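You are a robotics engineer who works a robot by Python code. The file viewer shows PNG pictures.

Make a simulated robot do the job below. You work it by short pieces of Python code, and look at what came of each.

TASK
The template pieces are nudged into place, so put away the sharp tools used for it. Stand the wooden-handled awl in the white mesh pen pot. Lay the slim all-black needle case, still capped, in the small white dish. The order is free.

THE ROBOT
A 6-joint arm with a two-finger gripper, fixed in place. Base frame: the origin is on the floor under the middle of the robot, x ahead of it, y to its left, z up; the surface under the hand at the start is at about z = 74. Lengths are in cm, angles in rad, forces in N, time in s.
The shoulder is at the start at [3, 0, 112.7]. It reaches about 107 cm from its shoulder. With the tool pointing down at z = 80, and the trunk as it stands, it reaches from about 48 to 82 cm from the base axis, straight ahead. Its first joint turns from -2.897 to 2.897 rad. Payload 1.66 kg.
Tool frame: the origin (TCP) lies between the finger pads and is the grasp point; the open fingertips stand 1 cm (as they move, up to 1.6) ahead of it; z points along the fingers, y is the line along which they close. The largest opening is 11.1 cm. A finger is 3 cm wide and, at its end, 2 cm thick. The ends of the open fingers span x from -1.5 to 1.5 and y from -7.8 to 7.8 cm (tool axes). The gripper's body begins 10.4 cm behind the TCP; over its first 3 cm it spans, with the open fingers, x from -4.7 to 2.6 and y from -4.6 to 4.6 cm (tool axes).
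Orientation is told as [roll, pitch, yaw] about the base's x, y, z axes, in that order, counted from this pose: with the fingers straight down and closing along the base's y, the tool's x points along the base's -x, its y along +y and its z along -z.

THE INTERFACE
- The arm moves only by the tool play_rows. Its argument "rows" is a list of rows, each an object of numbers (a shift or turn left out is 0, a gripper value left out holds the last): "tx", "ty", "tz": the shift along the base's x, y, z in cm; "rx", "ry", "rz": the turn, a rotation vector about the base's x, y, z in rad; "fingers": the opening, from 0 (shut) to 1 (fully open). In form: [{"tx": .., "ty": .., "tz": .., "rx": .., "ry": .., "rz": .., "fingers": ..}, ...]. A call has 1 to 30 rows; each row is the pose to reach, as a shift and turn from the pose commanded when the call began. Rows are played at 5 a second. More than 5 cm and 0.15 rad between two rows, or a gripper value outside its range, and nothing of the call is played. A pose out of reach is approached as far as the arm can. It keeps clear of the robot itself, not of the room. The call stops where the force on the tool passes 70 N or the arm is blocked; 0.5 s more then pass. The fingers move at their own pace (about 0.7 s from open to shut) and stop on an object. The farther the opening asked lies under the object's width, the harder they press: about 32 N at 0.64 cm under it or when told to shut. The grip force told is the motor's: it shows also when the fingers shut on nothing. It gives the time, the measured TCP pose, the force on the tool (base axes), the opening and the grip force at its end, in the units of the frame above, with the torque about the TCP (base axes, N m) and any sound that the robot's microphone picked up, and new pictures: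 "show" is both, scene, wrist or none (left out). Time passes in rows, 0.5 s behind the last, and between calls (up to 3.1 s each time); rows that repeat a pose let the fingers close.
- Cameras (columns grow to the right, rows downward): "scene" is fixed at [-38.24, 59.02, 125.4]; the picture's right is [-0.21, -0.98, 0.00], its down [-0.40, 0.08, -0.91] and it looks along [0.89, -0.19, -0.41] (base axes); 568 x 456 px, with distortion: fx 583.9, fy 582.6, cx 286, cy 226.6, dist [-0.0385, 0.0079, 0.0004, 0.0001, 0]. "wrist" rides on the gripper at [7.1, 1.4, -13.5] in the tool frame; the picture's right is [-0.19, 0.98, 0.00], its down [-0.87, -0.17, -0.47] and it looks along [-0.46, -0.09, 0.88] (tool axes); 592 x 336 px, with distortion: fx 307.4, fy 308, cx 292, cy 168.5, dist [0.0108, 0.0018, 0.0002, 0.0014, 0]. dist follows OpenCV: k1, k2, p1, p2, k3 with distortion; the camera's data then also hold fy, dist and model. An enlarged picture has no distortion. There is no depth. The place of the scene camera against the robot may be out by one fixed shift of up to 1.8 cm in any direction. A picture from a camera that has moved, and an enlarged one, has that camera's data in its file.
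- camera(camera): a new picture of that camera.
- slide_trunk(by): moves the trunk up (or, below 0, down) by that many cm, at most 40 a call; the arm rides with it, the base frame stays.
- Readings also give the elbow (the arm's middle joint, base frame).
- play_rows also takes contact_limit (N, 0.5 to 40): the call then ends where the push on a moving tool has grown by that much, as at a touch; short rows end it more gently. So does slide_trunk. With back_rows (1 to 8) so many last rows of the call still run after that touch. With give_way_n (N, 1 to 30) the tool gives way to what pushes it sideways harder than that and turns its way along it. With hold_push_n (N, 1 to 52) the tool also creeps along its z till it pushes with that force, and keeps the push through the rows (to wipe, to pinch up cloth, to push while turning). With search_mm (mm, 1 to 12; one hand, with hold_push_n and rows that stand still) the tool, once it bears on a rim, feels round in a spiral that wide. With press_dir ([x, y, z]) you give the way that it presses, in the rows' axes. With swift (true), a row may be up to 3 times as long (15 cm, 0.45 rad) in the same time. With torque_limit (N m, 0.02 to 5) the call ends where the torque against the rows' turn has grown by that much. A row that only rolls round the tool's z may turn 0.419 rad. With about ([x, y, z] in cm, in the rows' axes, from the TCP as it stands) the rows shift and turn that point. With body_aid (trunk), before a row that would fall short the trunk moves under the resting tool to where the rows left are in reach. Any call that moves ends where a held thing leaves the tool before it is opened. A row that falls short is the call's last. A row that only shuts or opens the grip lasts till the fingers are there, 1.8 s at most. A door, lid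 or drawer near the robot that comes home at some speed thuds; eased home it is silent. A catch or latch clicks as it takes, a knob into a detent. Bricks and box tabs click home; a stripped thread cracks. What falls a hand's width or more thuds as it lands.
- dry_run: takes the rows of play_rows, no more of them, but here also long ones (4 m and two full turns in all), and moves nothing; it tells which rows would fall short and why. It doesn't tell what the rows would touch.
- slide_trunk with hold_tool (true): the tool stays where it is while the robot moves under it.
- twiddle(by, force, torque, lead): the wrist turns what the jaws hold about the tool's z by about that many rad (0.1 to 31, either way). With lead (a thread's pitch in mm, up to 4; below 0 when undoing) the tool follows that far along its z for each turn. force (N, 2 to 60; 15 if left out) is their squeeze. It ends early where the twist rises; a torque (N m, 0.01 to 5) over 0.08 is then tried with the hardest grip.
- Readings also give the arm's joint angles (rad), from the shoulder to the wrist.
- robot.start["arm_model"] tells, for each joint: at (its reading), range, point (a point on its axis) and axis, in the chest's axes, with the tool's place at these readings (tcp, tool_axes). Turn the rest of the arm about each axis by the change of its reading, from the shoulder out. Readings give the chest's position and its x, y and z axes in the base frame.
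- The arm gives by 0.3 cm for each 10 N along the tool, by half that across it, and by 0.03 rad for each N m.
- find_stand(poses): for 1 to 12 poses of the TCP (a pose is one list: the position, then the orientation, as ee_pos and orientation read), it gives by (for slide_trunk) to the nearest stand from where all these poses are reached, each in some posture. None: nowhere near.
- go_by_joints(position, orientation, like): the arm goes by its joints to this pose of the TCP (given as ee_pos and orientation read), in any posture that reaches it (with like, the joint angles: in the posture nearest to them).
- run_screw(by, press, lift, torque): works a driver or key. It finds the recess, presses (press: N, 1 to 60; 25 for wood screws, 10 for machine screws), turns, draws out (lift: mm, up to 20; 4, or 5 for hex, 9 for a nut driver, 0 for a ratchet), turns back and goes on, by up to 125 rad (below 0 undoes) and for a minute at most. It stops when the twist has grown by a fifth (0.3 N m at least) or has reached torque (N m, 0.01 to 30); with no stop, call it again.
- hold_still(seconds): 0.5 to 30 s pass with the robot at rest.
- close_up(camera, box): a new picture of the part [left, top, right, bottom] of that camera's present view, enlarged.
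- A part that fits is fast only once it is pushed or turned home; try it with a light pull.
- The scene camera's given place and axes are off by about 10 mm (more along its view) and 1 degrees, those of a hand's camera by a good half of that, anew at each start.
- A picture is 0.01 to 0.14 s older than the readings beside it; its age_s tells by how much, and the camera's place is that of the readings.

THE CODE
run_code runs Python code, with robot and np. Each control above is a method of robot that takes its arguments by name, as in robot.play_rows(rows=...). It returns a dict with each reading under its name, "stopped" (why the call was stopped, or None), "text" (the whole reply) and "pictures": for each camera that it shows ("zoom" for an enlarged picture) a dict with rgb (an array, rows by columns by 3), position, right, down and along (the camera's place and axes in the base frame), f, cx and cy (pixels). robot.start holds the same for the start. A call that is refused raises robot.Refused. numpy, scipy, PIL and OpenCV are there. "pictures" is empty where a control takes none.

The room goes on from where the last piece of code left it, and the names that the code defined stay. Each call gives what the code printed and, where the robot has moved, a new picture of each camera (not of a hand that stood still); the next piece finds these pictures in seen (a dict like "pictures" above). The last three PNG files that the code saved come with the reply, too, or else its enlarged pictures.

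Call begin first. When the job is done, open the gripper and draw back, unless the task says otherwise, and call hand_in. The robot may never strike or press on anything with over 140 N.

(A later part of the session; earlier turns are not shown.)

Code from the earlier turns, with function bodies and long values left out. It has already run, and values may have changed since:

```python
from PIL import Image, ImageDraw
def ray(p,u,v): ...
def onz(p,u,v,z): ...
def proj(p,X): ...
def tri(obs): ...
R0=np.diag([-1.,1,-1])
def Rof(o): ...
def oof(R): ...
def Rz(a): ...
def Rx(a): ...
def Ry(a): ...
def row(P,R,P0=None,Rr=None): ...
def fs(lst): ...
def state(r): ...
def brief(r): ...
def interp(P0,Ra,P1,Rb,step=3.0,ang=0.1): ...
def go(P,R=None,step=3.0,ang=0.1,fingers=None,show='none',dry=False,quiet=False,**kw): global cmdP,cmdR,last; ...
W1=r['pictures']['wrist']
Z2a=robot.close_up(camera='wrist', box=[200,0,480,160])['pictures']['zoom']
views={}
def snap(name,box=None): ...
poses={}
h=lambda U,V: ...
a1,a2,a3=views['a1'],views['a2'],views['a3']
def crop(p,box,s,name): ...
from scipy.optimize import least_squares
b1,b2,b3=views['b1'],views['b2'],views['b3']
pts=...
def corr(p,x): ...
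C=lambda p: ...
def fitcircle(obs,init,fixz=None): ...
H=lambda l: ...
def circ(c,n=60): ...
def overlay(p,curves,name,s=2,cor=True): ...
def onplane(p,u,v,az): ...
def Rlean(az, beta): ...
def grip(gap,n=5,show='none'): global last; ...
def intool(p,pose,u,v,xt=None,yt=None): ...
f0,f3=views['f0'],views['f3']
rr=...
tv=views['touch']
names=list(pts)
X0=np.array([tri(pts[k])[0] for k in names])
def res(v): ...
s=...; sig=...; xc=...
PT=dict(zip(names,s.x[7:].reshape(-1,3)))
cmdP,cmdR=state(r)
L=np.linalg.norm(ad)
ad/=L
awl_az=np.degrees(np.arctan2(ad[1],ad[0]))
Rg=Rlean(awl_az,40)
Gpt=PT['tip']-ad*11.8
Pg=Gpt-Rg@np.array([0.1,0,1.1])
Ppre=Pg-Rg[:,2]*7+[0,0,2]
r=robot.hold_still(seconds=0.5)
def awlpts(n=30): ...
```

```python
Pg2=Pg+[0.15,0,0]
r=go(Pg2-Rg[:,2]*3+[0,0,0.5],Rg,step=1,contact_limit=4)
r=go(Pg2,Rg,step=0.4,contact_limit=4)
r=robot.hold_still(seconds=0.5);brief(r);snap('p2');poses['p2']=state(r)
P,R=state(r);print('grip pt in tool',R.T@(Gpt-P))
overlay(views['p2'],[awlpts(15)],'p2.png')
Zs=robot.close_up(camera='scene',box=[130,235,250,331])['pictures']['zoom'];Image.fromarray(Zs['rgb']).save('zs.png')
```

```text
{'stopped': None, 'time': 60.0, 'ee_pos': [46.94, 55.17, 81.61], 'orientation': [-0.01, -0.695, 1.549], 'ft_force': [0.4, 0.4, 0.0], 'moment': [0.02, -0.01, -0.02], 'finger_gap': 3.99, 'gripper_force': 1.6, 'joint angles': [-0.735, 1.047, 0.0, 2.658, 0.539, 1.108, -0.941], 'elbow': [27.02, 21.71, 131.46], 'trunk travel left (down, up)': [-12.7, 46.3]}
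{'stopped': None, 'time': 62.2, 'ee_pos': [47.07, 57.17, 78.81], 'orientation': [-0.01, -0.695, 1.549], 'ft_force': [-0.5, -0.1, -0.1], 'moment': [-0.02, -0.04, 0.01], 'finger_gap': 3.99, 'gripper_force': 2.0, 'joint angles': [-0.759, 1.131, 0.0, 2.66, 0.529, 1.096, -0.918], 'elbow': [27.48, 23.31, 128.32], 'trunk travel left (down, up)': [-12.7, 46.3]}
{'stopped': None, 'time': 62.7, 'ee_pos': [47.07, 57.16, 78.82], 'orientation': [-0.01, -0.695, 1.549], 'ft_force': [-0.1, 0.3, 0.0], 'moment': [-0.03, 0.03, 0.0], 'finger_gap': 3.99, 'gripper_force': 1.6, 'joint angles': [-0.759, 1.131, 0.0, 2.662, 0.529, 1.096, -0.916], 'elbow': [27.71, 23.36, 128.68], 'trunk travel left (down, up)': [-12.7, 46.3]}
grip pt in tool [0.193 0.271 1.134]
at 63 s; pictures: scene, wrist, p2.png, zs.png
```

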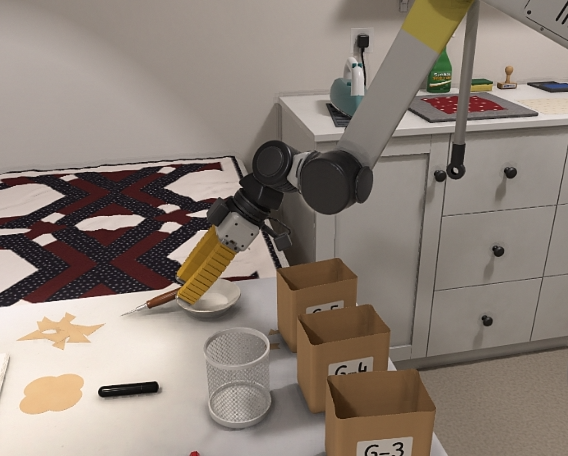

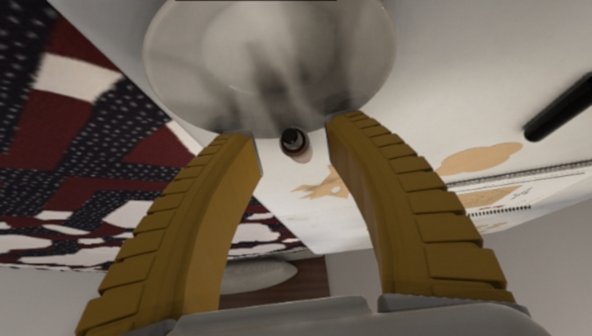

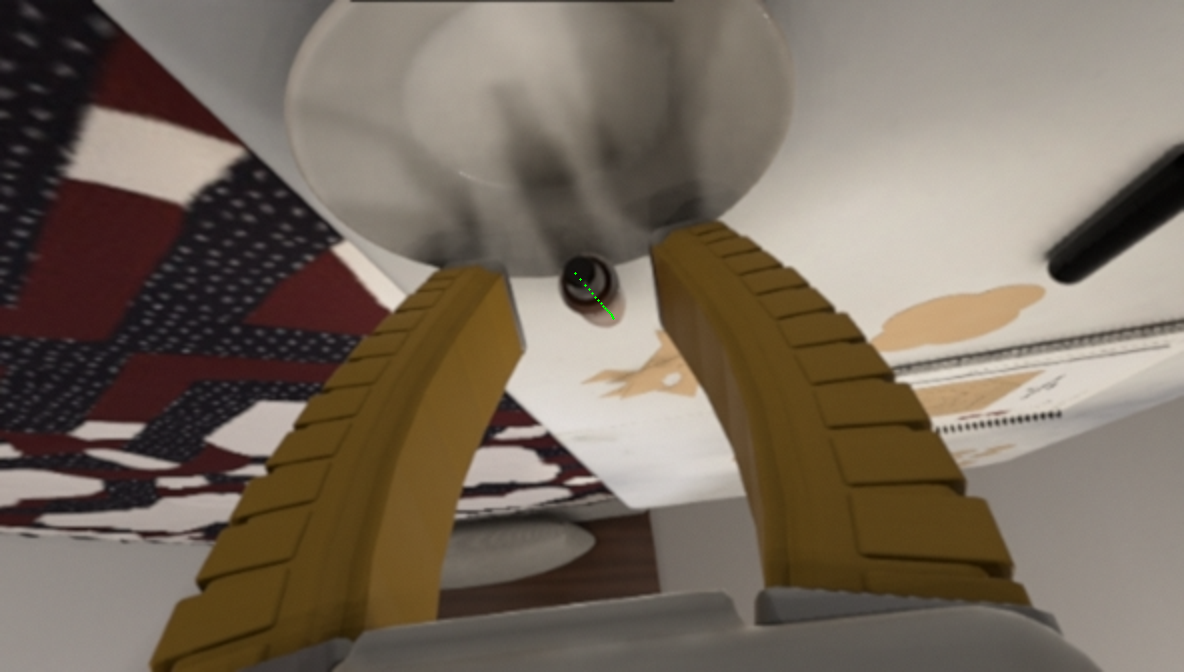

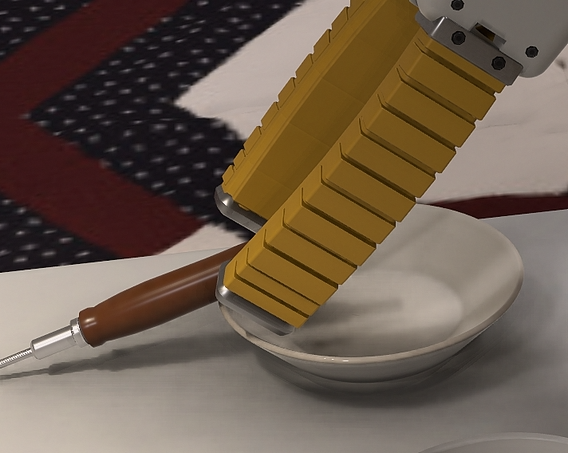

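```python
r=go(cmdP+[-0.2,0.05,-0.1],step=0.2)
r=robot.play_rows(rows=[dict(fingers=g/11.1) for g in (3.5,3.1,2.7,2.4,2.4,2.4)]);brief(r)
snap('p3')
r=robot.play_rows(rows=[dict(fingers=g/11.1) for g in (2.0,1.6,1.2,0.8,0.8,0.8,0.8)]);brief(r)
snap('p4');poses['p4']=state(r)
Zs=robot.close_up(camera='scene',box=[115,235,250,343])['pictures']['zoom'];Image.fromarray(Zs['rgb']).save('zs.png')
```

```text
{'stopped': None, 'time': 63.5, 'ee_pos': [46.85, 57.24, 78.8], 'orientation': [-0.01, -0.695, 1.549], 'ft_force': [-0.2, 0.0, -0.4], 'moment': [-0.02, 0.01, -0.01], 'finger_gap': 3.99, 'gripper_force': 2.0, 'joint angles': [-0.763, 1.133, 0.0, 2.665, 0.527, 1.094, -0.915], 'elbow': [27.53, 23.15, 128.2], 'trunk travel left (down, up)': [-12.7, 46.3]}
{'stopped': None, 'time': 65.7, 'ee_pos': [46.87, 57.22, 78.79], 'orientation': [0.002, -0.696, 1.541], 'ft_force': [0.8, 0.4, 0.2], 'moment': [-0.03, 0.01, 0.02], 'finger_gap': 2.49, 'gripper_force': 2.0, 'joint angles': [-0.759, 1.134, 0.0, 2.663, 0.534, 1.1, -0.913], 'elbow': [27.86, 23.64, 128.57], 'trunk travel left (down, up)': [-12.7, 46.3]}
{'stopped': None, 'time': 68.3, 'ee_pos': [46.87, 57.22, 78.78], 'orientation': [0.002, -0.696, 1.541], 'ft_force': [-0.3, 0.3, 0.3], 'moment': [0.05, -0.02, 0.0], 'finger_gap': 1.16, 'gripper_force': 14.5, 'joint angles': [-0.759, 1.134, 0.0, 2.663, 0.534, 1.1, -0.913], 'elbow': [27.86, 23.64, 128.57], 'trunk travel left (down, up)': [-12.7, 46.3]}
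at 68 s; pictures: scene, wrist, p3.png, p4.png, zs.png
```

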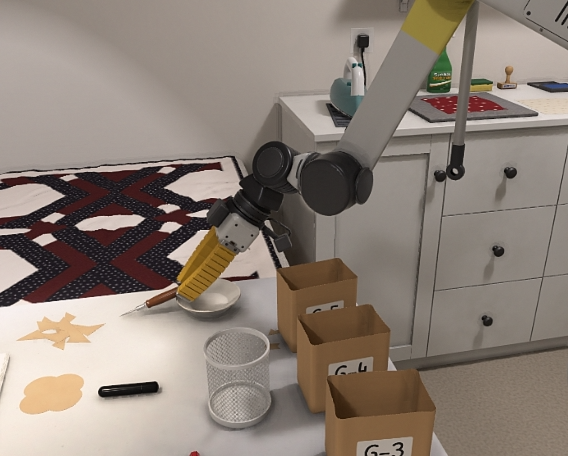

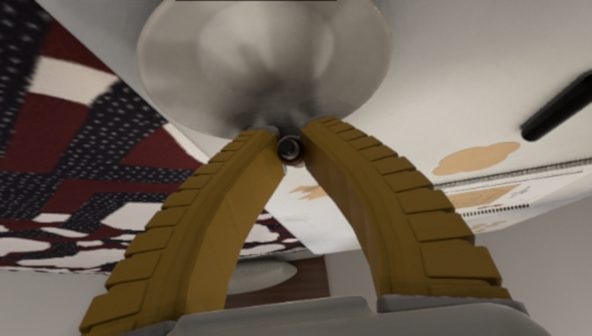

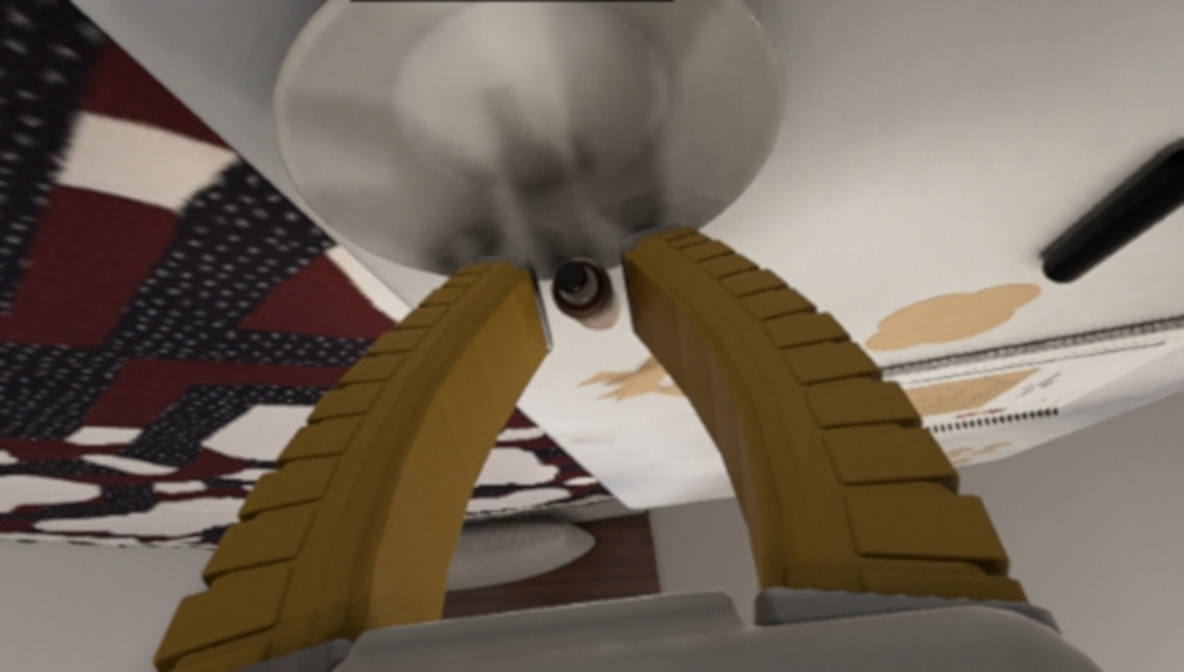

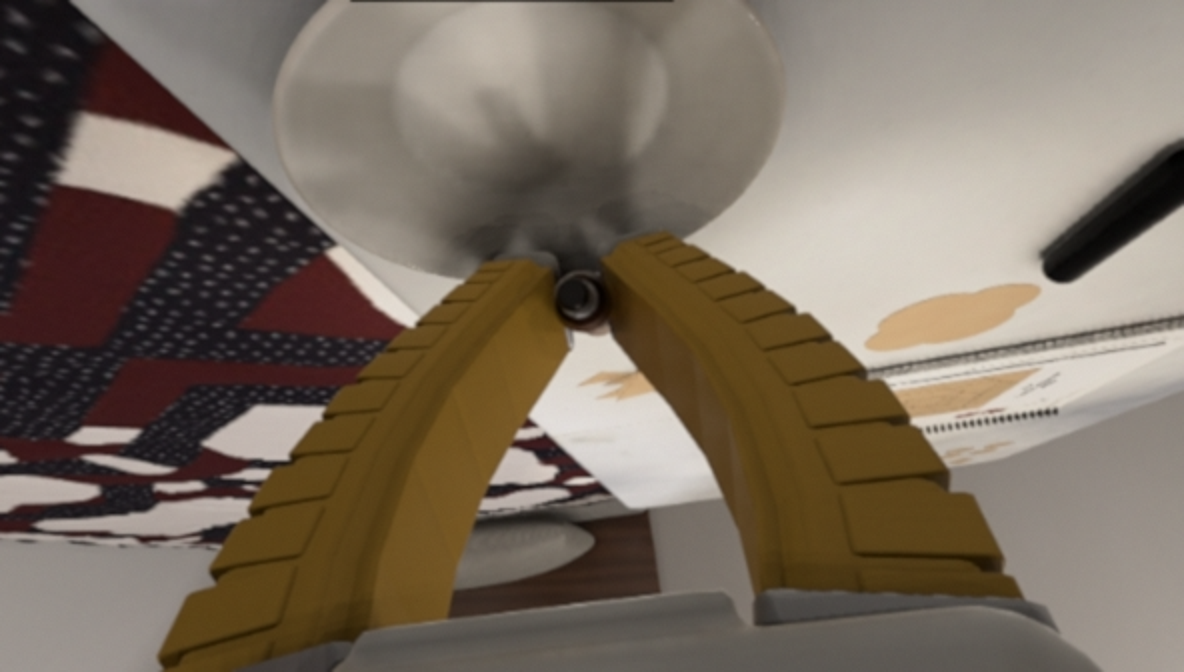

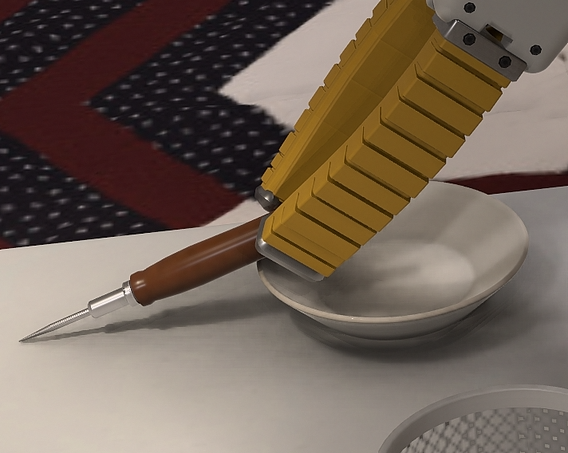

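```python
r=go(cmdP+[0,0,2.5],step=0.4)
r=robot.hold_still(seconds=1);brief(r)
snap('p5');poses['p5']=state(r)
Zs5=robot.close_up(camera='scene',box=[110,225,250,337])['pictures']['zoom'];Image.fromarray(Zs5['rgb']).save('zs.png')
```

```text
{'stopped': None, 'time': 70.1, 'ee_pos': [46.71, 57.23, 81.27], 'orientation': [0.002, -0.695, 1.54], 'ft_force': [0.3, 0.3, -0.4], 'moment': [0.01, 0.01, -0.02], 'finger_gap': 1.16, 'gripper_force': 14.5, 'joint angles': [-0.761, 1.075, 0.0, 2.63, 0.532, 1.1, -0.913], 'elbow': [26.75, 22.81, 130.54], 'trunk travel left (down, up)': [-12.7, 46.3]}
{'stopped': None, 'time': 71.1, 'ee_pos': [46.71, 57.22, 81.29], 'orientation': [0.0, -0.697, 1.542], 'ft_force': [0.5, 0.1, -0.7], 'moment': [-0.01, -0.03, -0.02], 'finger_gap': 1.16, 'gripper_force': 15.0, 'joint angles': [-0.761, 1.073, 0.0, 2.63, 0.532, 1.1, -0.913], 'elbow': [27.13, 22.53, 130.59], 'trunk travel left (down, up)': [-12.7, 46.3]}
at 71 s; pictures: scene, wrist, p5.png, zs.png
```

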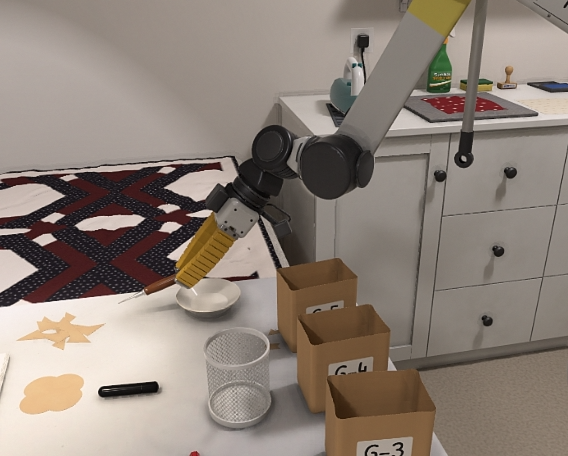

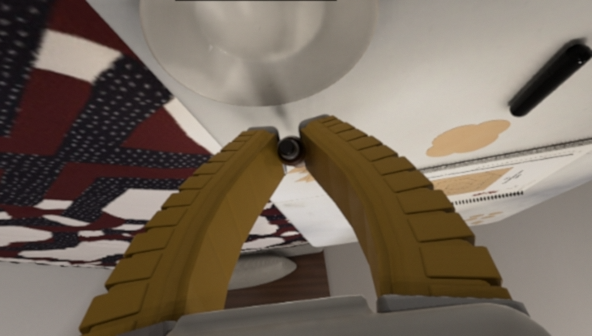

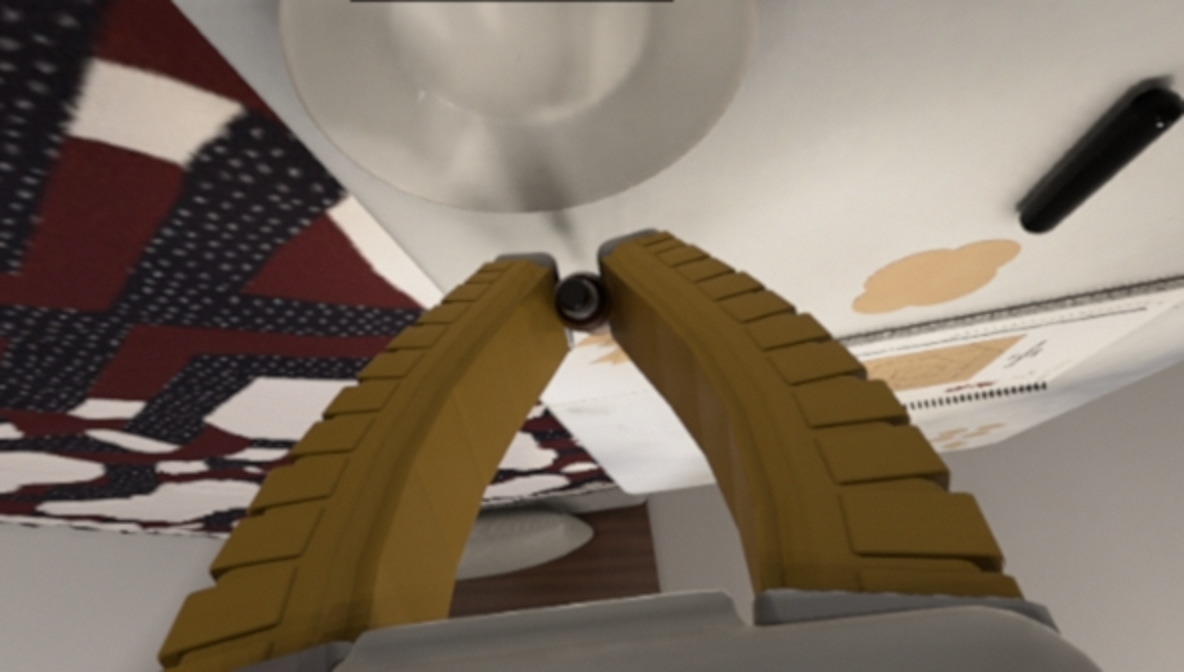

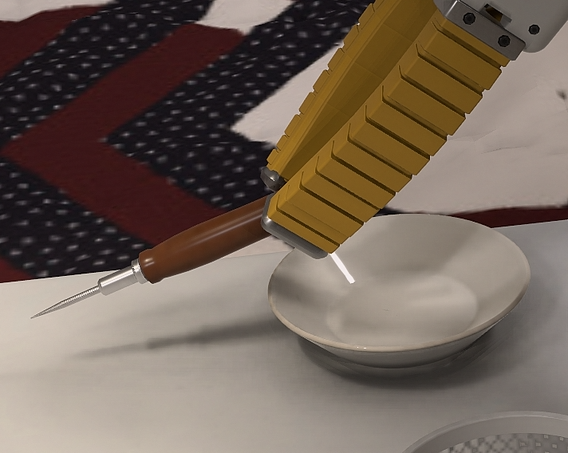

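```python
pot=fitcircle([(b2,H([(320,255),(405,171),(512,268),(432,353),(350,195),(480,205)])),(b3,H([(760,240),(880,129),(965,205),(800,160),(800,308)])),
 (Z2a,[(103,195),(185,117),(263,200),(185,277)])],[22,53,83,4.2])
potb=fitcircle([(b2,H([(450,132),(530,205),(500,152),(405,148)])),(b3,H([(721,187),(805,101),(750,125),(745,240)])),(a3,H([(1013,355),(1120,257),(1050,290)])),(Z2a,[(185,93),(250,150)])],[22,53,73.5,4.2])
print(pot,potb)
P,R=poses['p4'];tipT=R.T@(PT['tip']-P);print('tip in tool',tipT)
Ri=Rlean(90,-17)
potc=np.array([pot[0][0],pot[0][1],0])
def Pfor(tip,R): return np.array(tip)-R@tipT
Pabove=Pfor(potc+[0,0.6,87],Ri);print(Pabove)
r=go([45,57,94],step=2)
go([38,58,100],Ri,dry=True)
r=go([38,58,100],Ri,step=1.5,ang=0.06)
go(Pabove,Ri,dry=True)
r=go(Pabove,Ri,step=1.5)
r=robot.hold_still(seconds=0.7);brief(r);snap('i1');poses['i1']=state(r)
P,R=state(r);tipW=P+R@tipT;print(tipW)
overlay(views['i1'],[circ(pot[0]),circ(potb[0]),tipW[None],np.array([[tipW[0],tipW[1],74.3]])],'i1.png')
Zi1=robot.close_up(camera='scene',box=[130,240,350,440])['pictures']['zoom'];Image.fromarray(Zi1['rgb']).save('zs.png')
```

```text
(array([21.448, 52.202, 83.519,  4.122]), np.float64(0.1494138520458561)) (array([21.383, 52.193, 74.313,  4.068]), np.float64(0.2649068480621324))
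tip in tool [-5.903  0.076 11.163]
[21.524 50.421 99.401]
{'stopped': None, 'time': 73.0, 'ee_pos': [45.08, 56.93, 94.22], 'orientation': [0.003, -0.694, 1.54], 'ft_force': [1.0, 1.0, -0.3], 'moment': [-0.02, -0.02, -0.03], 'finger_gap': 1.16, 'gripper_force': 15.3, 'joint angles': [-0.777, 0.768, 0.0, 2.433, 0.524, 1.093, -0.895], 'elbow': [21.62, 18.08, 139.74], 'trunk travel left (down, up)': [-12.7, 46.3]}
every row is in reach
{'stopped': None, 'time': 76.8, 'ee_pos': [37.97, 57.97, 100.16], 'orientation': [-0.006, 0.293, 1.571], 'ft_force': [0.6, 0.0, -0.8], 'moment': [0.0, 0.02, -0.02], 'finger_gap': 1.16, 'gripper_force': 14.1, 'joint angles': [-1.08, 0.969, 0.0, 1.859, -0.145, 1.827, -0.508], 'elbow': [17.63, 27.25, 134.26], 'trunk travel left (down, up)': [-12.7, 46.3]}
every row is in reach
{'stopped': None, 'time': 79.7, 'ee_pos': [21.51, 50.4, 99.54], 'orientation': [-0.006, 0.298, 1.571], 'ft_force': [0.0, -0.5, 0.3], 'moment': [0.01, -0.03, 0.02], 'finger_gap': 1.16, 'gripper_force': 14.7, 'joint angles': [-1.264, 0.63, 0.0, 2.171, -0.099, 1.852, -0.321], 'elbow': [9.66, 21.07, 142.95], 'trunk travel left (down, up)': [-12.7, 46.3]}
{'stopped': None, 'time': 80.4, 'ee_pos': [21.56, 50.4, 99.54], 'orientation': [-0.006, 0.298, 1.568], 'ft_force': [-1.0, 0.6, 0.3], 'moment': [-0.01, -0.02, 0.01], 'finger_gap': 1.16, 'gripper_force': 14.5, 'joint angles': [-1.262, 0.632, 0.0, 2.169, -0.098, 1.854, -0.323], 'elbow': [9.74, 21.08, 143.29], 'trunk travel left (down, up)': [-12.7, 46.3]}
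[21.557 52.765 87.136]
at 80 s; pictures: scene, wrist, i1.png, zs.png
```

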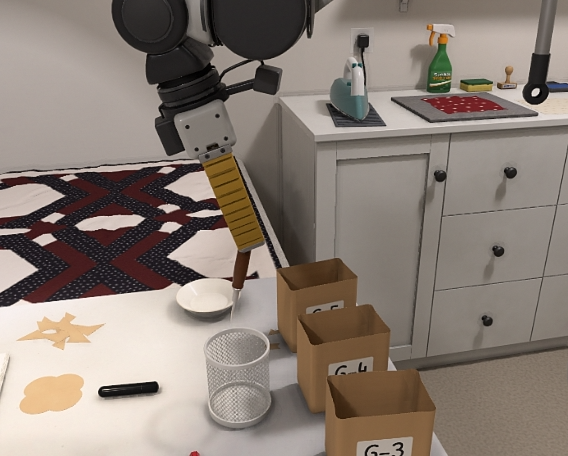

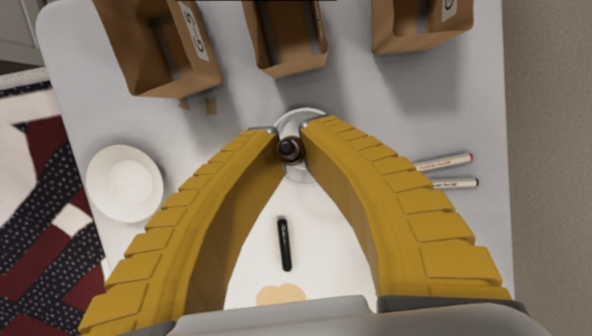

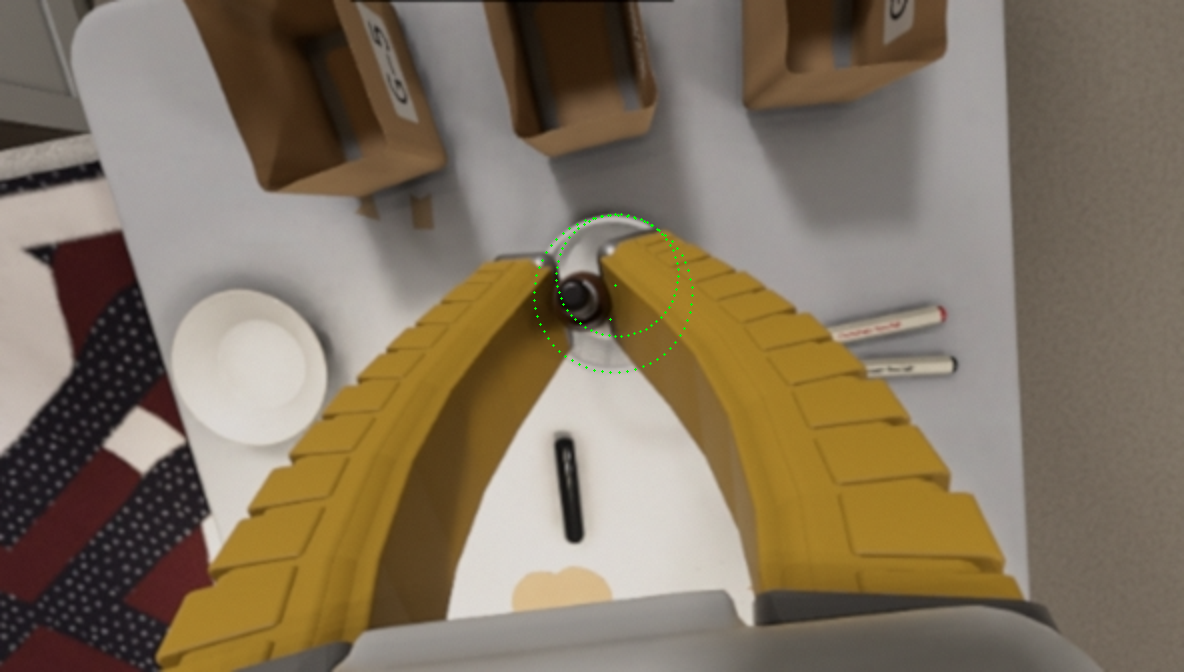

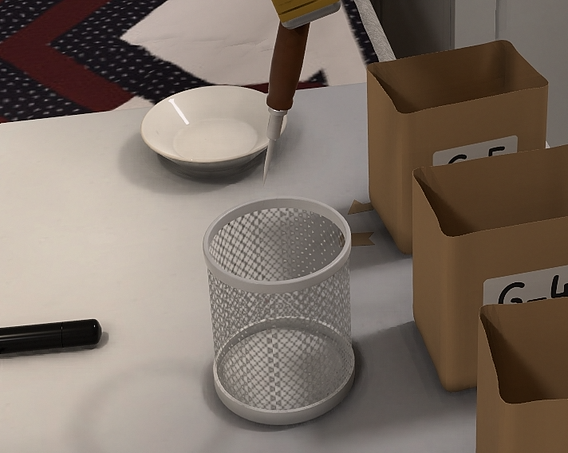

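```python
print('pred tip, rim centre',proj(Zi1,np.array([tipW,[potc[0],potc[1],83.5]])),'seen (263,183),(277,240)')
r=go(Pfor(potc+[0,0.6,82],Ri),Ri,step=0.7,contact_limit=3)
r=go(Pfor(potc+[0,0.3,76.2],Ri),Ri,step=0.6,contact_limit=3)
r=robot.hold_still(seconds=0.7);brief(r);snap('i2');poses['i2']=state(r)
P,R=state(r);tipW=P+R@tipT;print(tipW)
Zi2=robot.close_up(camera='scene',box=[160,290,320,435])['pictures']['zoom']
print(proj(Zi2,np.array([tipW,[potc[0],potc[1],83.5],[potc[0],potc[1],74.3]])))
Image.fromarray(Zi2['rgb']).resize((1136,906),Image.BICUBIC).save('zs.png')
```

```text
pred tip, rim centre [[270.75  168.724]
 [283.668 225.246]] seen (263,183),(277,240)
{'stopped': None, 'time': 82.8, 'ee_pos': [21.52, 50.53, 94.53], 'orientation': [-0.006, 0.3, 1.568], 'ft_force': [0.7, -0.6, -0.2], 'moment': [0.0, 0.01, 0.0], 'finger_gap': 1.16, 'gripper_force': 14.9, 'joint angles': [-1.262, 0.716, 0.0, 2.283, -0.098, 1.854, -0.323], 'elbow': [10.51, 23.49, 140.96], 'trunk travel left (down, up)': [-12.7, 46.3]}
{'stopped': None, 'time': 85.5, 'ee_pos': [21.66, 50.27, 88.67], 'orientation': [-0.006, 0.3, 1.568], 'ft_force': [-0.2, -0.9, -0.8], 'moment': [-0.03, -0.02, -0.04], 'finger_gap': 1.16, 'gripper_force': 14.8, 'joint angles': [-1.26, 0.82, 0.0, 2.409, -0.099, 1.854, -0.325], 'elbow': [11.13, 26.09, 138.02], 'trunk travel left (down, up)': [-12.7, 46.3]}
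{'stopped': None, 'time': 86.2, 'ee_pos': [21.65, 50.26, 88.66], 'orientation': [-0.006, 0.298, 1.568], 'ft_force': [-0.1, 0.5, 0.1], 'moment': [-0.01, -0.01, 0.0], 'finger_gap': 1.16, 'gripper_force': 14.9, 'joint angles': [-1.26, 0.82, 0.0, 2.409, -0.099, 1.854, -0.325], 'elbow': [11.13, 26.09, 138.02], 'trunk travel left (down, up)': [-12.7, 46.3]}
[21.647 52.625 76.256]
[[278.089 299.983]
 [283.238 155.484]
 [290.366 339.221]]
at 86 s; pictures: scene, wrist, i2.png, zs.png
```

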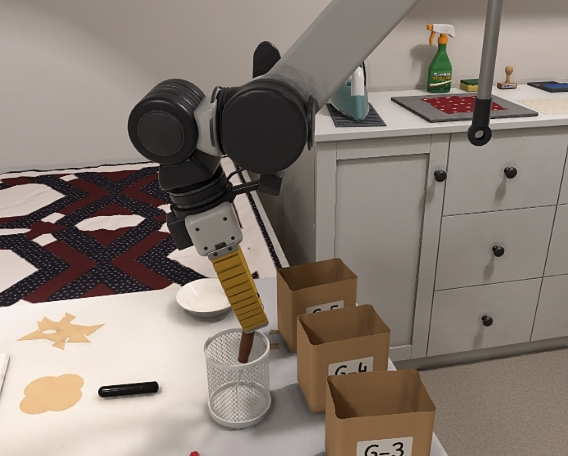

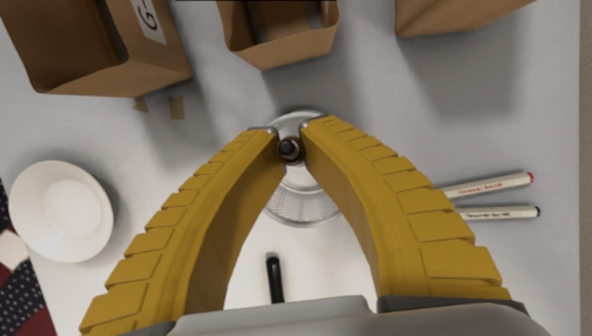

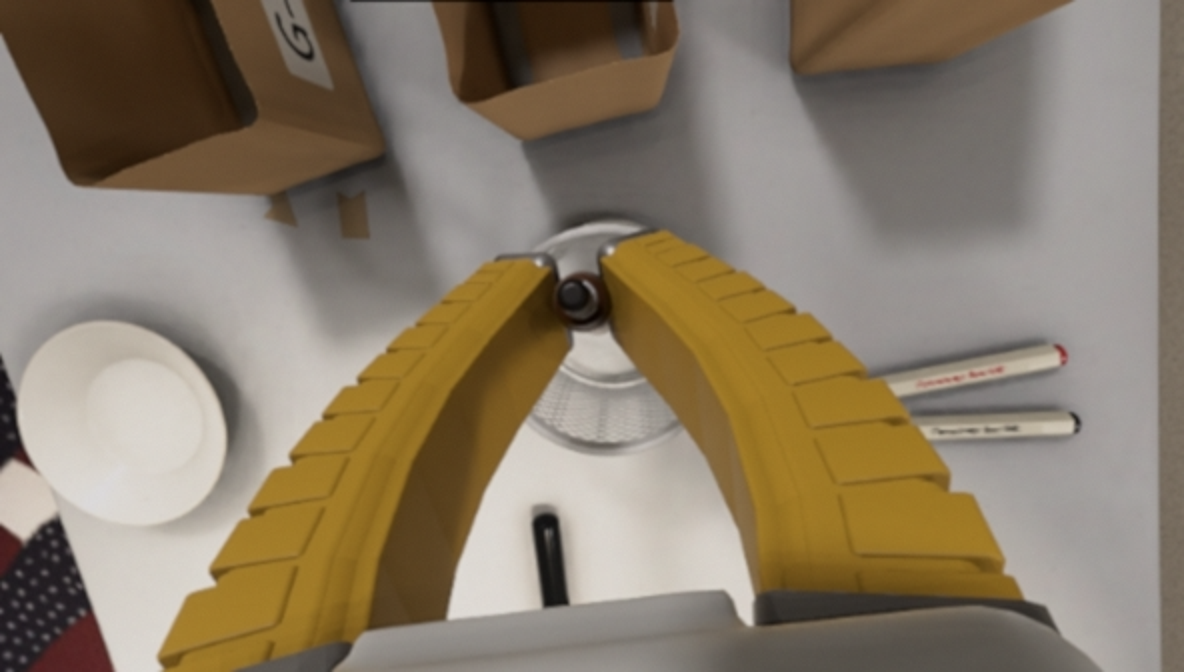

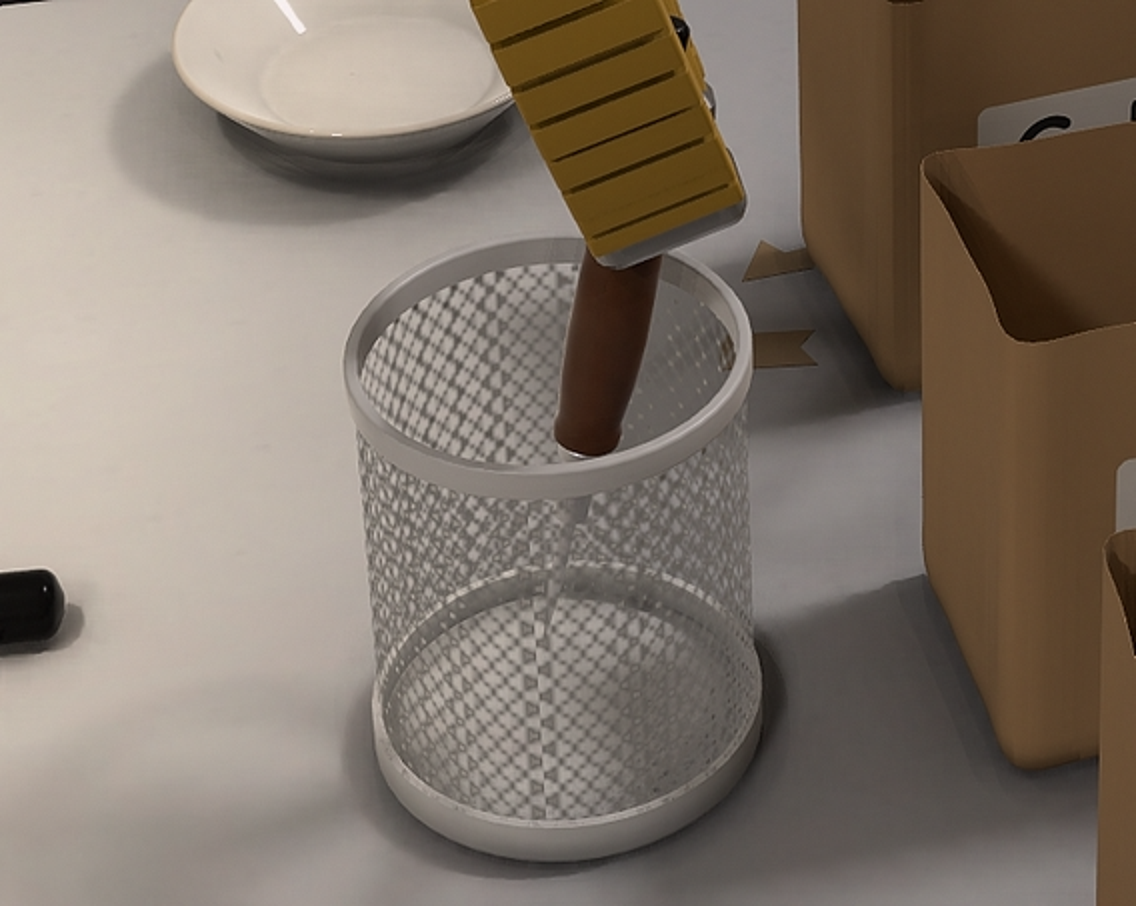

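```python
r=go(Pfor(potc+[-0.15,-0.5,75.0],Ri),Ri,step=0.3,contact_limit=3)
for z in np.arange(74.8,73.75,-0.12):
    r=go(Pfor(potc+[-0.15,-0.5,z],Ri),Ri,step=0.2,quiet=True)
    rr=robot.hold_still(seconds=1.0);P,R=state(rr);print(round(z,2),P+R@tipT,rr['ft_force'],rr['moment'],rr['finger_gap'])
    if rr['ft_force'][2]>0.9: break
snap('i3');poses['i3']=state(rr)
Zi3=robot.close_up(camera='scene',box=[160,290,320,435])['pictures']['zoom']
Image.fromarray(Zi3['rgb']).resize((1136,906),Image.BICUBIC).save('zs.png')
```

```text
{'stopped': None, 'time': 87.7, 'ee_pos': [21.37, 49.35, 87.5], 'orientation': [-0.006, 0.298, 1.568], 'ft_force': [-0.8, -0.2, -1.1], 'moment': [0.03, -0.04, -0.03], 'finger_gap': 1.16, 'gripper_force': 15.2, 'joint angles': [-1.258, 0.829, 0.0, 2.45, -0.099, 1.854, -0.326], 'elbow': [11.5, 26.12, 138.16], 'trunk travel left (down, up)': [-12.7, 46.3]}
74.8 [21.537 51.865 74.946] [-0.1, 0.5, 0.1] [-0.05, -0.02, 0.03] 1.16
74.68 [21.617 51.755 74.846] [0.1, -0.2, -0.5] [-0.02, -0.01, 0.03] 1.16
74.56 [21.477 51.755 74.616] [-0.8, 0.7, -0.5] [0.02, 0.0, -0.01] 1.16
74.44 [21.517 51.715 74.566] [0.7, -0.5, -0.6] [-0.01, 0.01, 0.01] 1.16
74.32 [21.547 51.865 74.466] [0.2, 0.3, -0.4] [-0.01, 0.01, 0.0] 1.16
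74.2 [21.497 51.835 74.256] [0.1, -0.9, 1.6] [0.02, 0.0, -0.04] 1.2
at 97 s; pictures: scene, wrist, i3.png, zs.png
```

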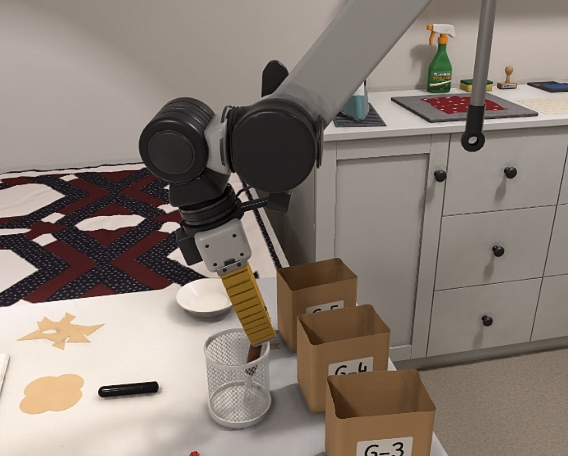

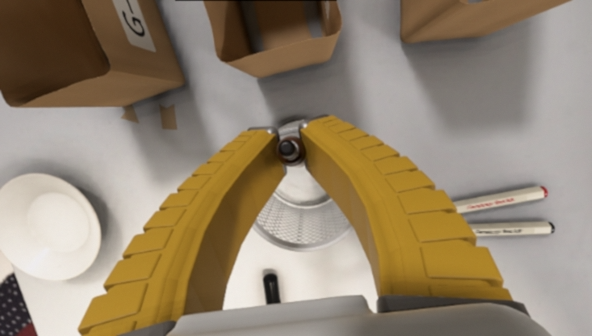

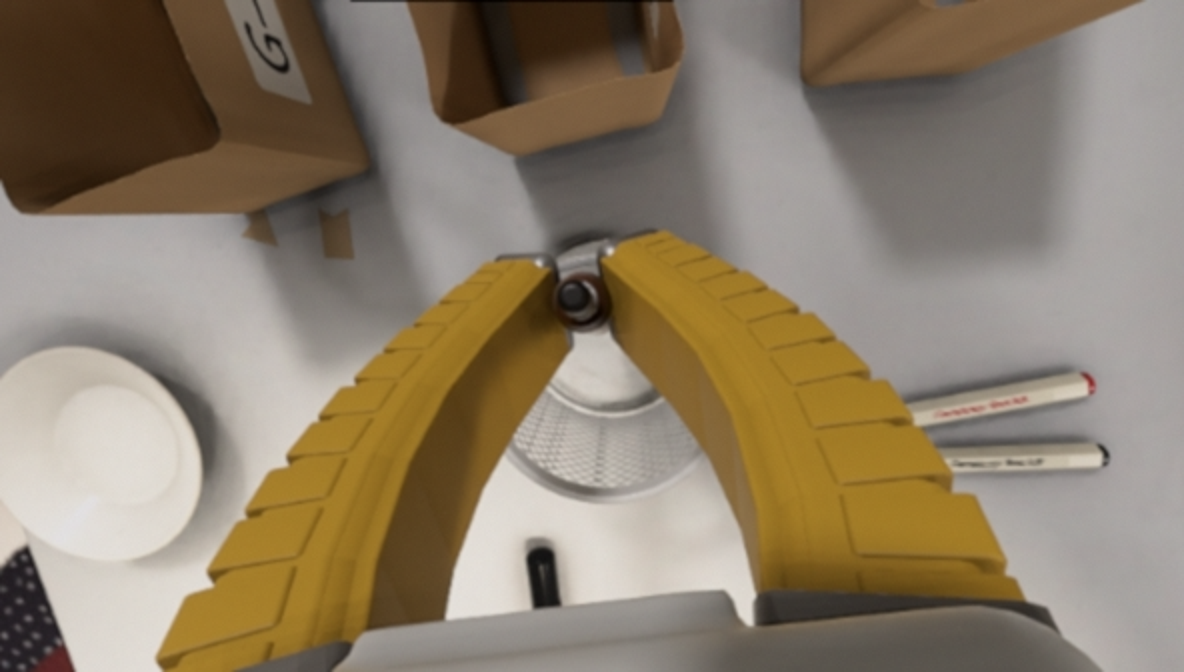

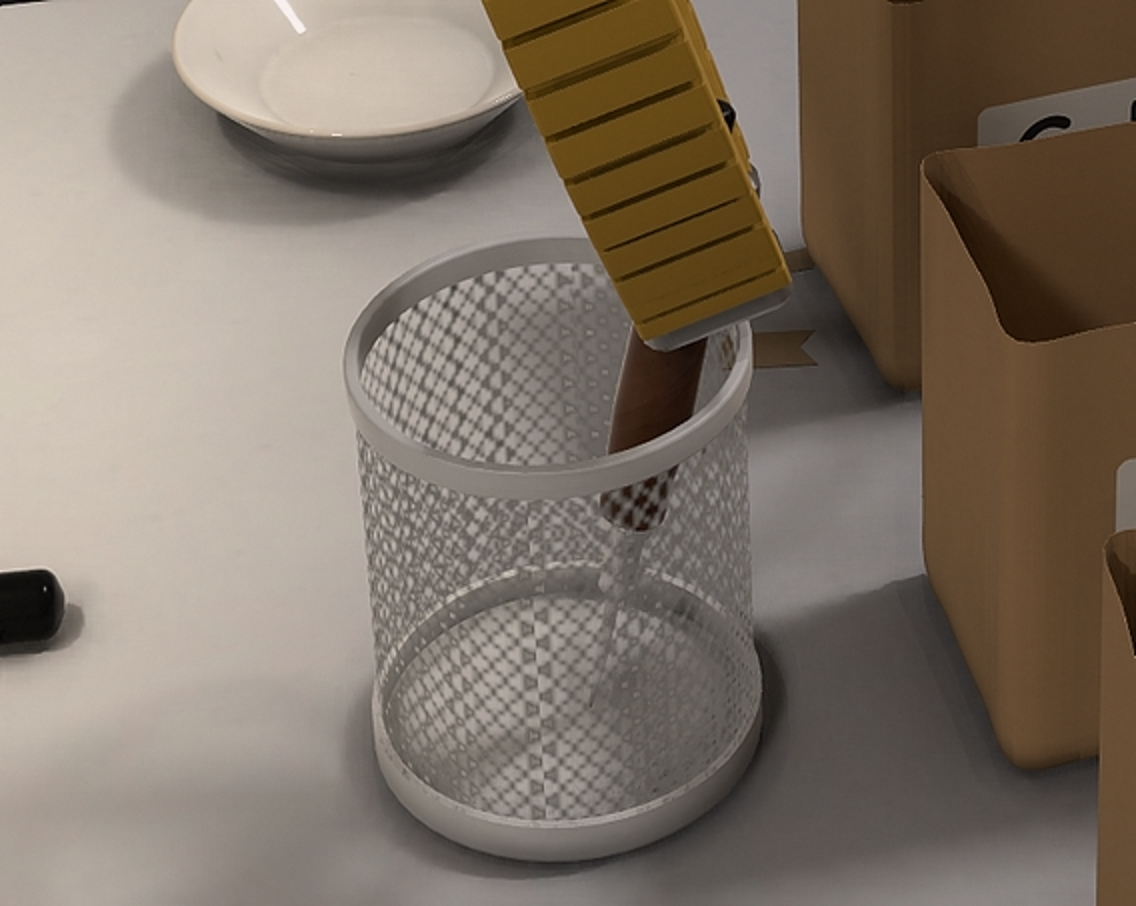

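```python
r=robot.play_rows(rows=[dict(fingers=g/11.1) for g in (1.2,1.6,2.0,2.4,2.8,3.2,3.6,4.0,4.0,4.0)]);brief(r);print(r['text'])
r=robot.hold_still(seconds=1.0);brief(r)
snap('i4');poses['i4']=state(r)
Zi4=robot.close_up(camera='scene',box=[160,290,320,435])['pictures']['zoom']
Image.fromarray(Zi4['rgb']).resize((1136,906),Image.BICUBIC).save('zs.png')
```

```text
{'stopped': None, 'time': 99.4, 'ee_pos': [21.5, 49.47, 86.62], 'orientation': [-0.006, 0.298, 1.568], 'ft_force': [-0.6, 0.6, 1.2], 'moment': [0.02, 0.01, 0.03], 'finger_gap': 4.02, 'gripper_force': 2.4, 'joint angles': [-1.258, 0.845, 0.0, 2.466, -0.099, 1.852, -0.326], 'elbow': [11.64, 26.74, 137.77], 'trunk travel left (down, up)': [-12.7, 46.3]}
time: 99.4
ee_pos: [21.5, 49.47, 86.62]
orientation: [-0.006, 0.298, 1.568]
ft_force: [-0.6, 0.6, 1.2]
mean force: [-0.1, -0.06, 0.45]
moment: [0.02, 0.01, 0.03]
finger_gap: 4.02
gripper_force: 2.4
joint angles: [-1.258, 0.845, 0.0, 2.466, -0.099, 1.852, -0.326]
elbow: [11.64, 26.74, 137.77]
joints allow a turn about the tool's z of: [3.316, -2.618]
trunk travel left (down, up): [-12.7, 46.3]
chest position: [0.0, -0.01, 112.77]
chest axes: [[1.0, 0.0, 0.0], [0.0, 1.0, 0.0], [0.0, 0.0, 1.0]]
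{'stopped': None, 'time': 100.4, 'ee_pos': [21.5, 49.47, 86.62], 'orientation': [-0.006, 0.298, 1.568], 'ft_force': [-0.8, -0.5, 0.6], 'moment': [-0.01, 0.0, 0.03], 'finger_gap': 4.02, 'gripper_force': 2.2, 'joint angles': [-1.258, 0.845, 0.0, 2.466, -0.099, 1.852, -0.326], 'elbow': [11.64, 26.74, 137.77], 'trunk travel left (down, up)': [-12.7, 46.3]}
at 100 s; pictures: scene, wrist, i4.png, zs.png
```

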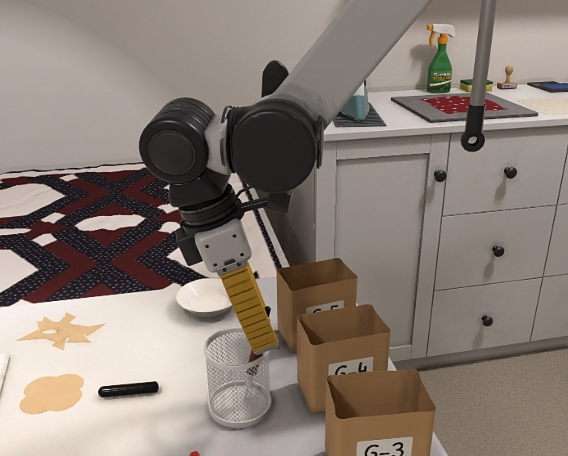

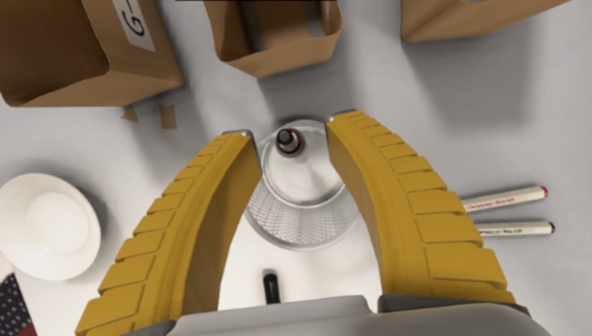

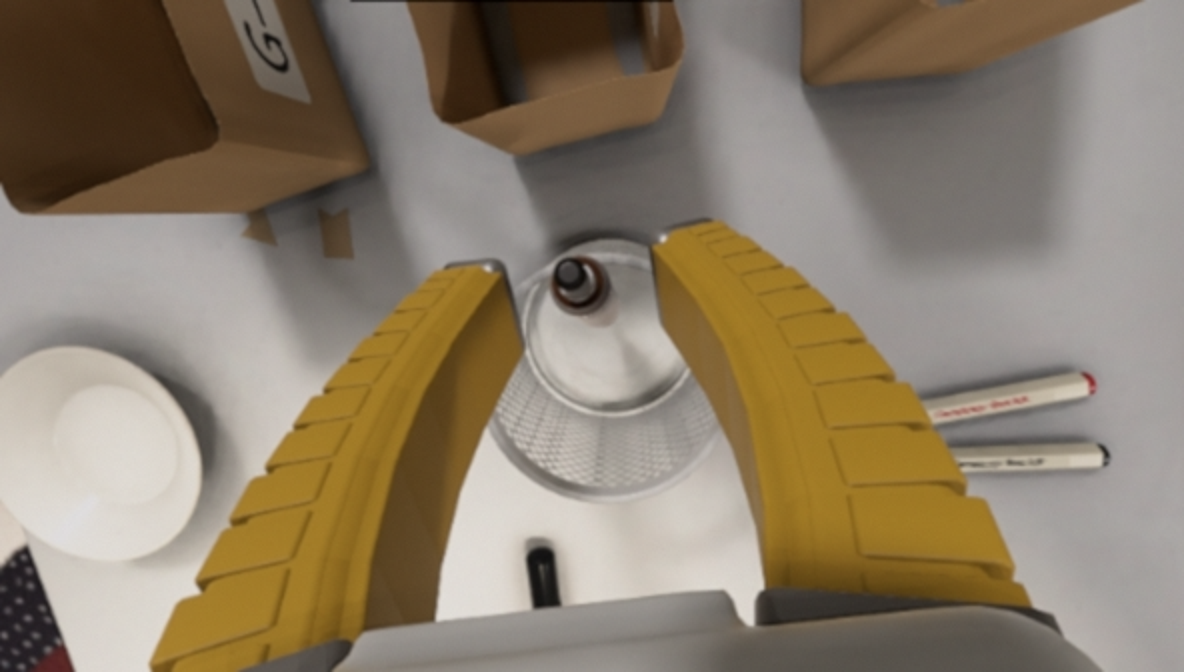

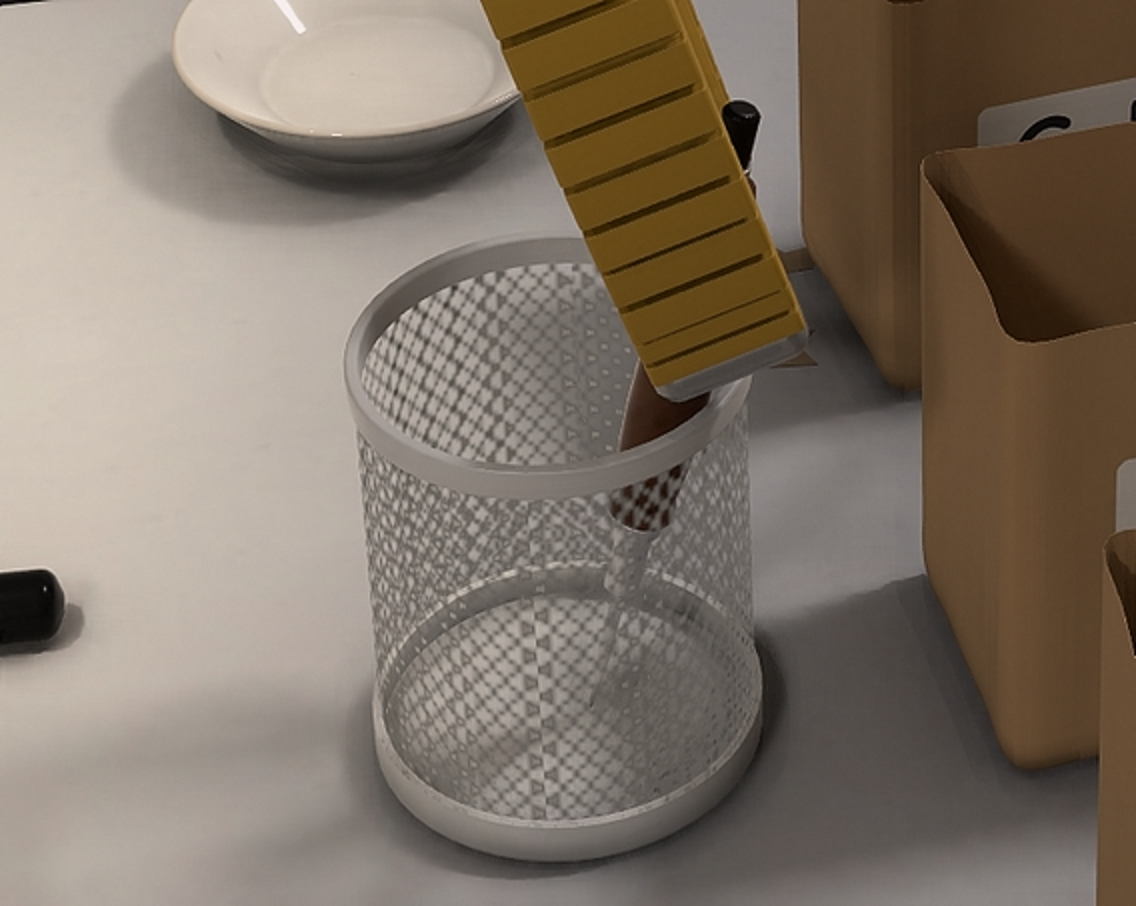

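```python
r=go(cmdP-cmdR[:,2]*8,step=0.8)
r=go([27,63,96],Rz(87)@R0,step=2)
r=go([27,66,90],Rz(87)@R0,step=2)
r=robot.slide_trunk(by=-10,hold_tool=True);brief(r);cmdP,cmdR=state(r)
r=go([27,66.5,82],Rz(86.5)@R0,step=1.5)
r=robot.hold_still(seconds=0.7);brief(r);snap('k1');poses['k1']=state(r)
cA=tri([(C(b1),*h(596,188)),(C(b2),*h(666,265)),(C(b3),*h(579,233)),(C(a1),*h(984,105))]);cB=tri([(C(b1),*h(608,306)),(C(b2),*h(781,252)),(C(b3),*h(490,298)),(C(a1),*h(1036,226))])
print(cA,cB)
overlay(views['k1'],[np.linspace(cA[0],cB[0],15)],'k1.png')
Zk=robot.close_up(camera='scene',box=[85,290,290,440])['pictures']['zoom']
Image.fromarray(Zk['rgb']).resize((1136,906),Image.BICUBIC).save('zs.png')
```

```text
{'stopped': None, 'time': 103.0, 'ee_pos': [21.39, 51.79, 94.47], 'orientation': [-0.006, 0.298, 1.568], 'ft_force': [-0.4, 0.4, -0.1], 'moment': [0.01, 0.02, 0.02], 'finger_gap': 4.02, 'gripper_force': 1.4, 'joint angles': [-1.271, 0.738, 0.0, 2.264, -0.096, 1.854, -0.312], 'elbow': [10.35, 24.05, 140.4], 'trunk travel left (down, up)': [-12.7, 46.3]}
{'stopped': None, 'time': 104.9, 'ee_pos': [27.06, 63.17, 96.29], 'orientation': [-0.001, 0.005, 1.517], 'ft_force': [-0.5, 0.6, -0.1], 'moment': [0.06, -0.02, 0.01], 'finger_gap': 4.02, 'gripper_force': 1.3, 'joint angles': [-1.208, 0.826, 0.0, 2.082, -0.002, 1.574, -0.309], 'elbow': [12.78, 25.69, 137.91], 'trunk travel left (down, up)': [-12.7, 46.3]}
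{'stopped': None, 'time': 106.1, 'ee_pos': [27.15, 65.97, 90.11], 'orientation': [-0.001, 0.005, 1.517], 'ft_force': [0.2, -0.2, 0.0], 'moment': [0.03, 0.0, 0.05], 'finger_gap': 4.02, 'gripper_force': 1.7, 'joint angles': [-1.22, 0.981, 0.0, 2.133, -0.002, 1.574, -0.297], 'elbow': [13.59, 29.12, 133.51], 'trunk travel left (down, up)': [-12.7, 46.3]}
{'stopped': None, 'time': 108.2, 'ee_pos': [27.12, 65.94, 90.31], 'orientation': [-0.002, 0.003, 1.517], 'ft_force': [-0.7, 0.5, -1.4], 'moment': [0.0, -0.01, -0.02], 'finger_gap': 4.02, 'gripper_force': 1.5, 'joint angles': [-1.22, 0.85, 0.0, 1.943, -0.002, 1.573, -0.297], 'elbow': [12.67, 26.42, 127.92], 'trunk travel left (down, up)': [-2.7, 56.3]}
{'stopped': None, 'time': 109.8, 'ee_pos': [27.09, 66.56, 81.89], 'orientation': [-0.002, 0.002, 1.509], 'ft_force': [0.7, -0.4, 0.4], 'moment': [-0.01, -0.02, -0.01], 'finger_gap': 4.02, 'gripper_force': 1.7, 'joint angles': [-1.225, 0.97, 0.0, 2.096, -0.002, 1.573, -0.283], 'elbow': [13.33, 29.09, 124.32], 'trunk travel left (down, up)': [-2.7, 56.3]}
{'stopped': None, 'time': 110.5, 'ee_pos': [27.1, 66.56, 81.93], 'orientation': [-0.002, 0.002, 1.509], 'ft_force': [-0.9, 0.3, 0.2], 'moment': [-0.03, -0.03, 0.04], 'finger_gap': 4.02, 'gripper_force': 1.9, 'joint angles': [-1.225, 0.97, 0.0, 2.094, -0.002, 1.573, -0.283], 'elbow': [13.33, 29.09, 124.32], 'trunk travel left (down, up)': [-2.7, 56.3]}
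(array([26.823, 63.244, 74.746]), [0.1, 0.14, 0.04, 0.05]) (array([27.241, 69.892, 74.821]), [0.09, 0.06, 0.04, 0.11])
at 110 s; pictures: scene, wrist, k1.png, zs.png
```

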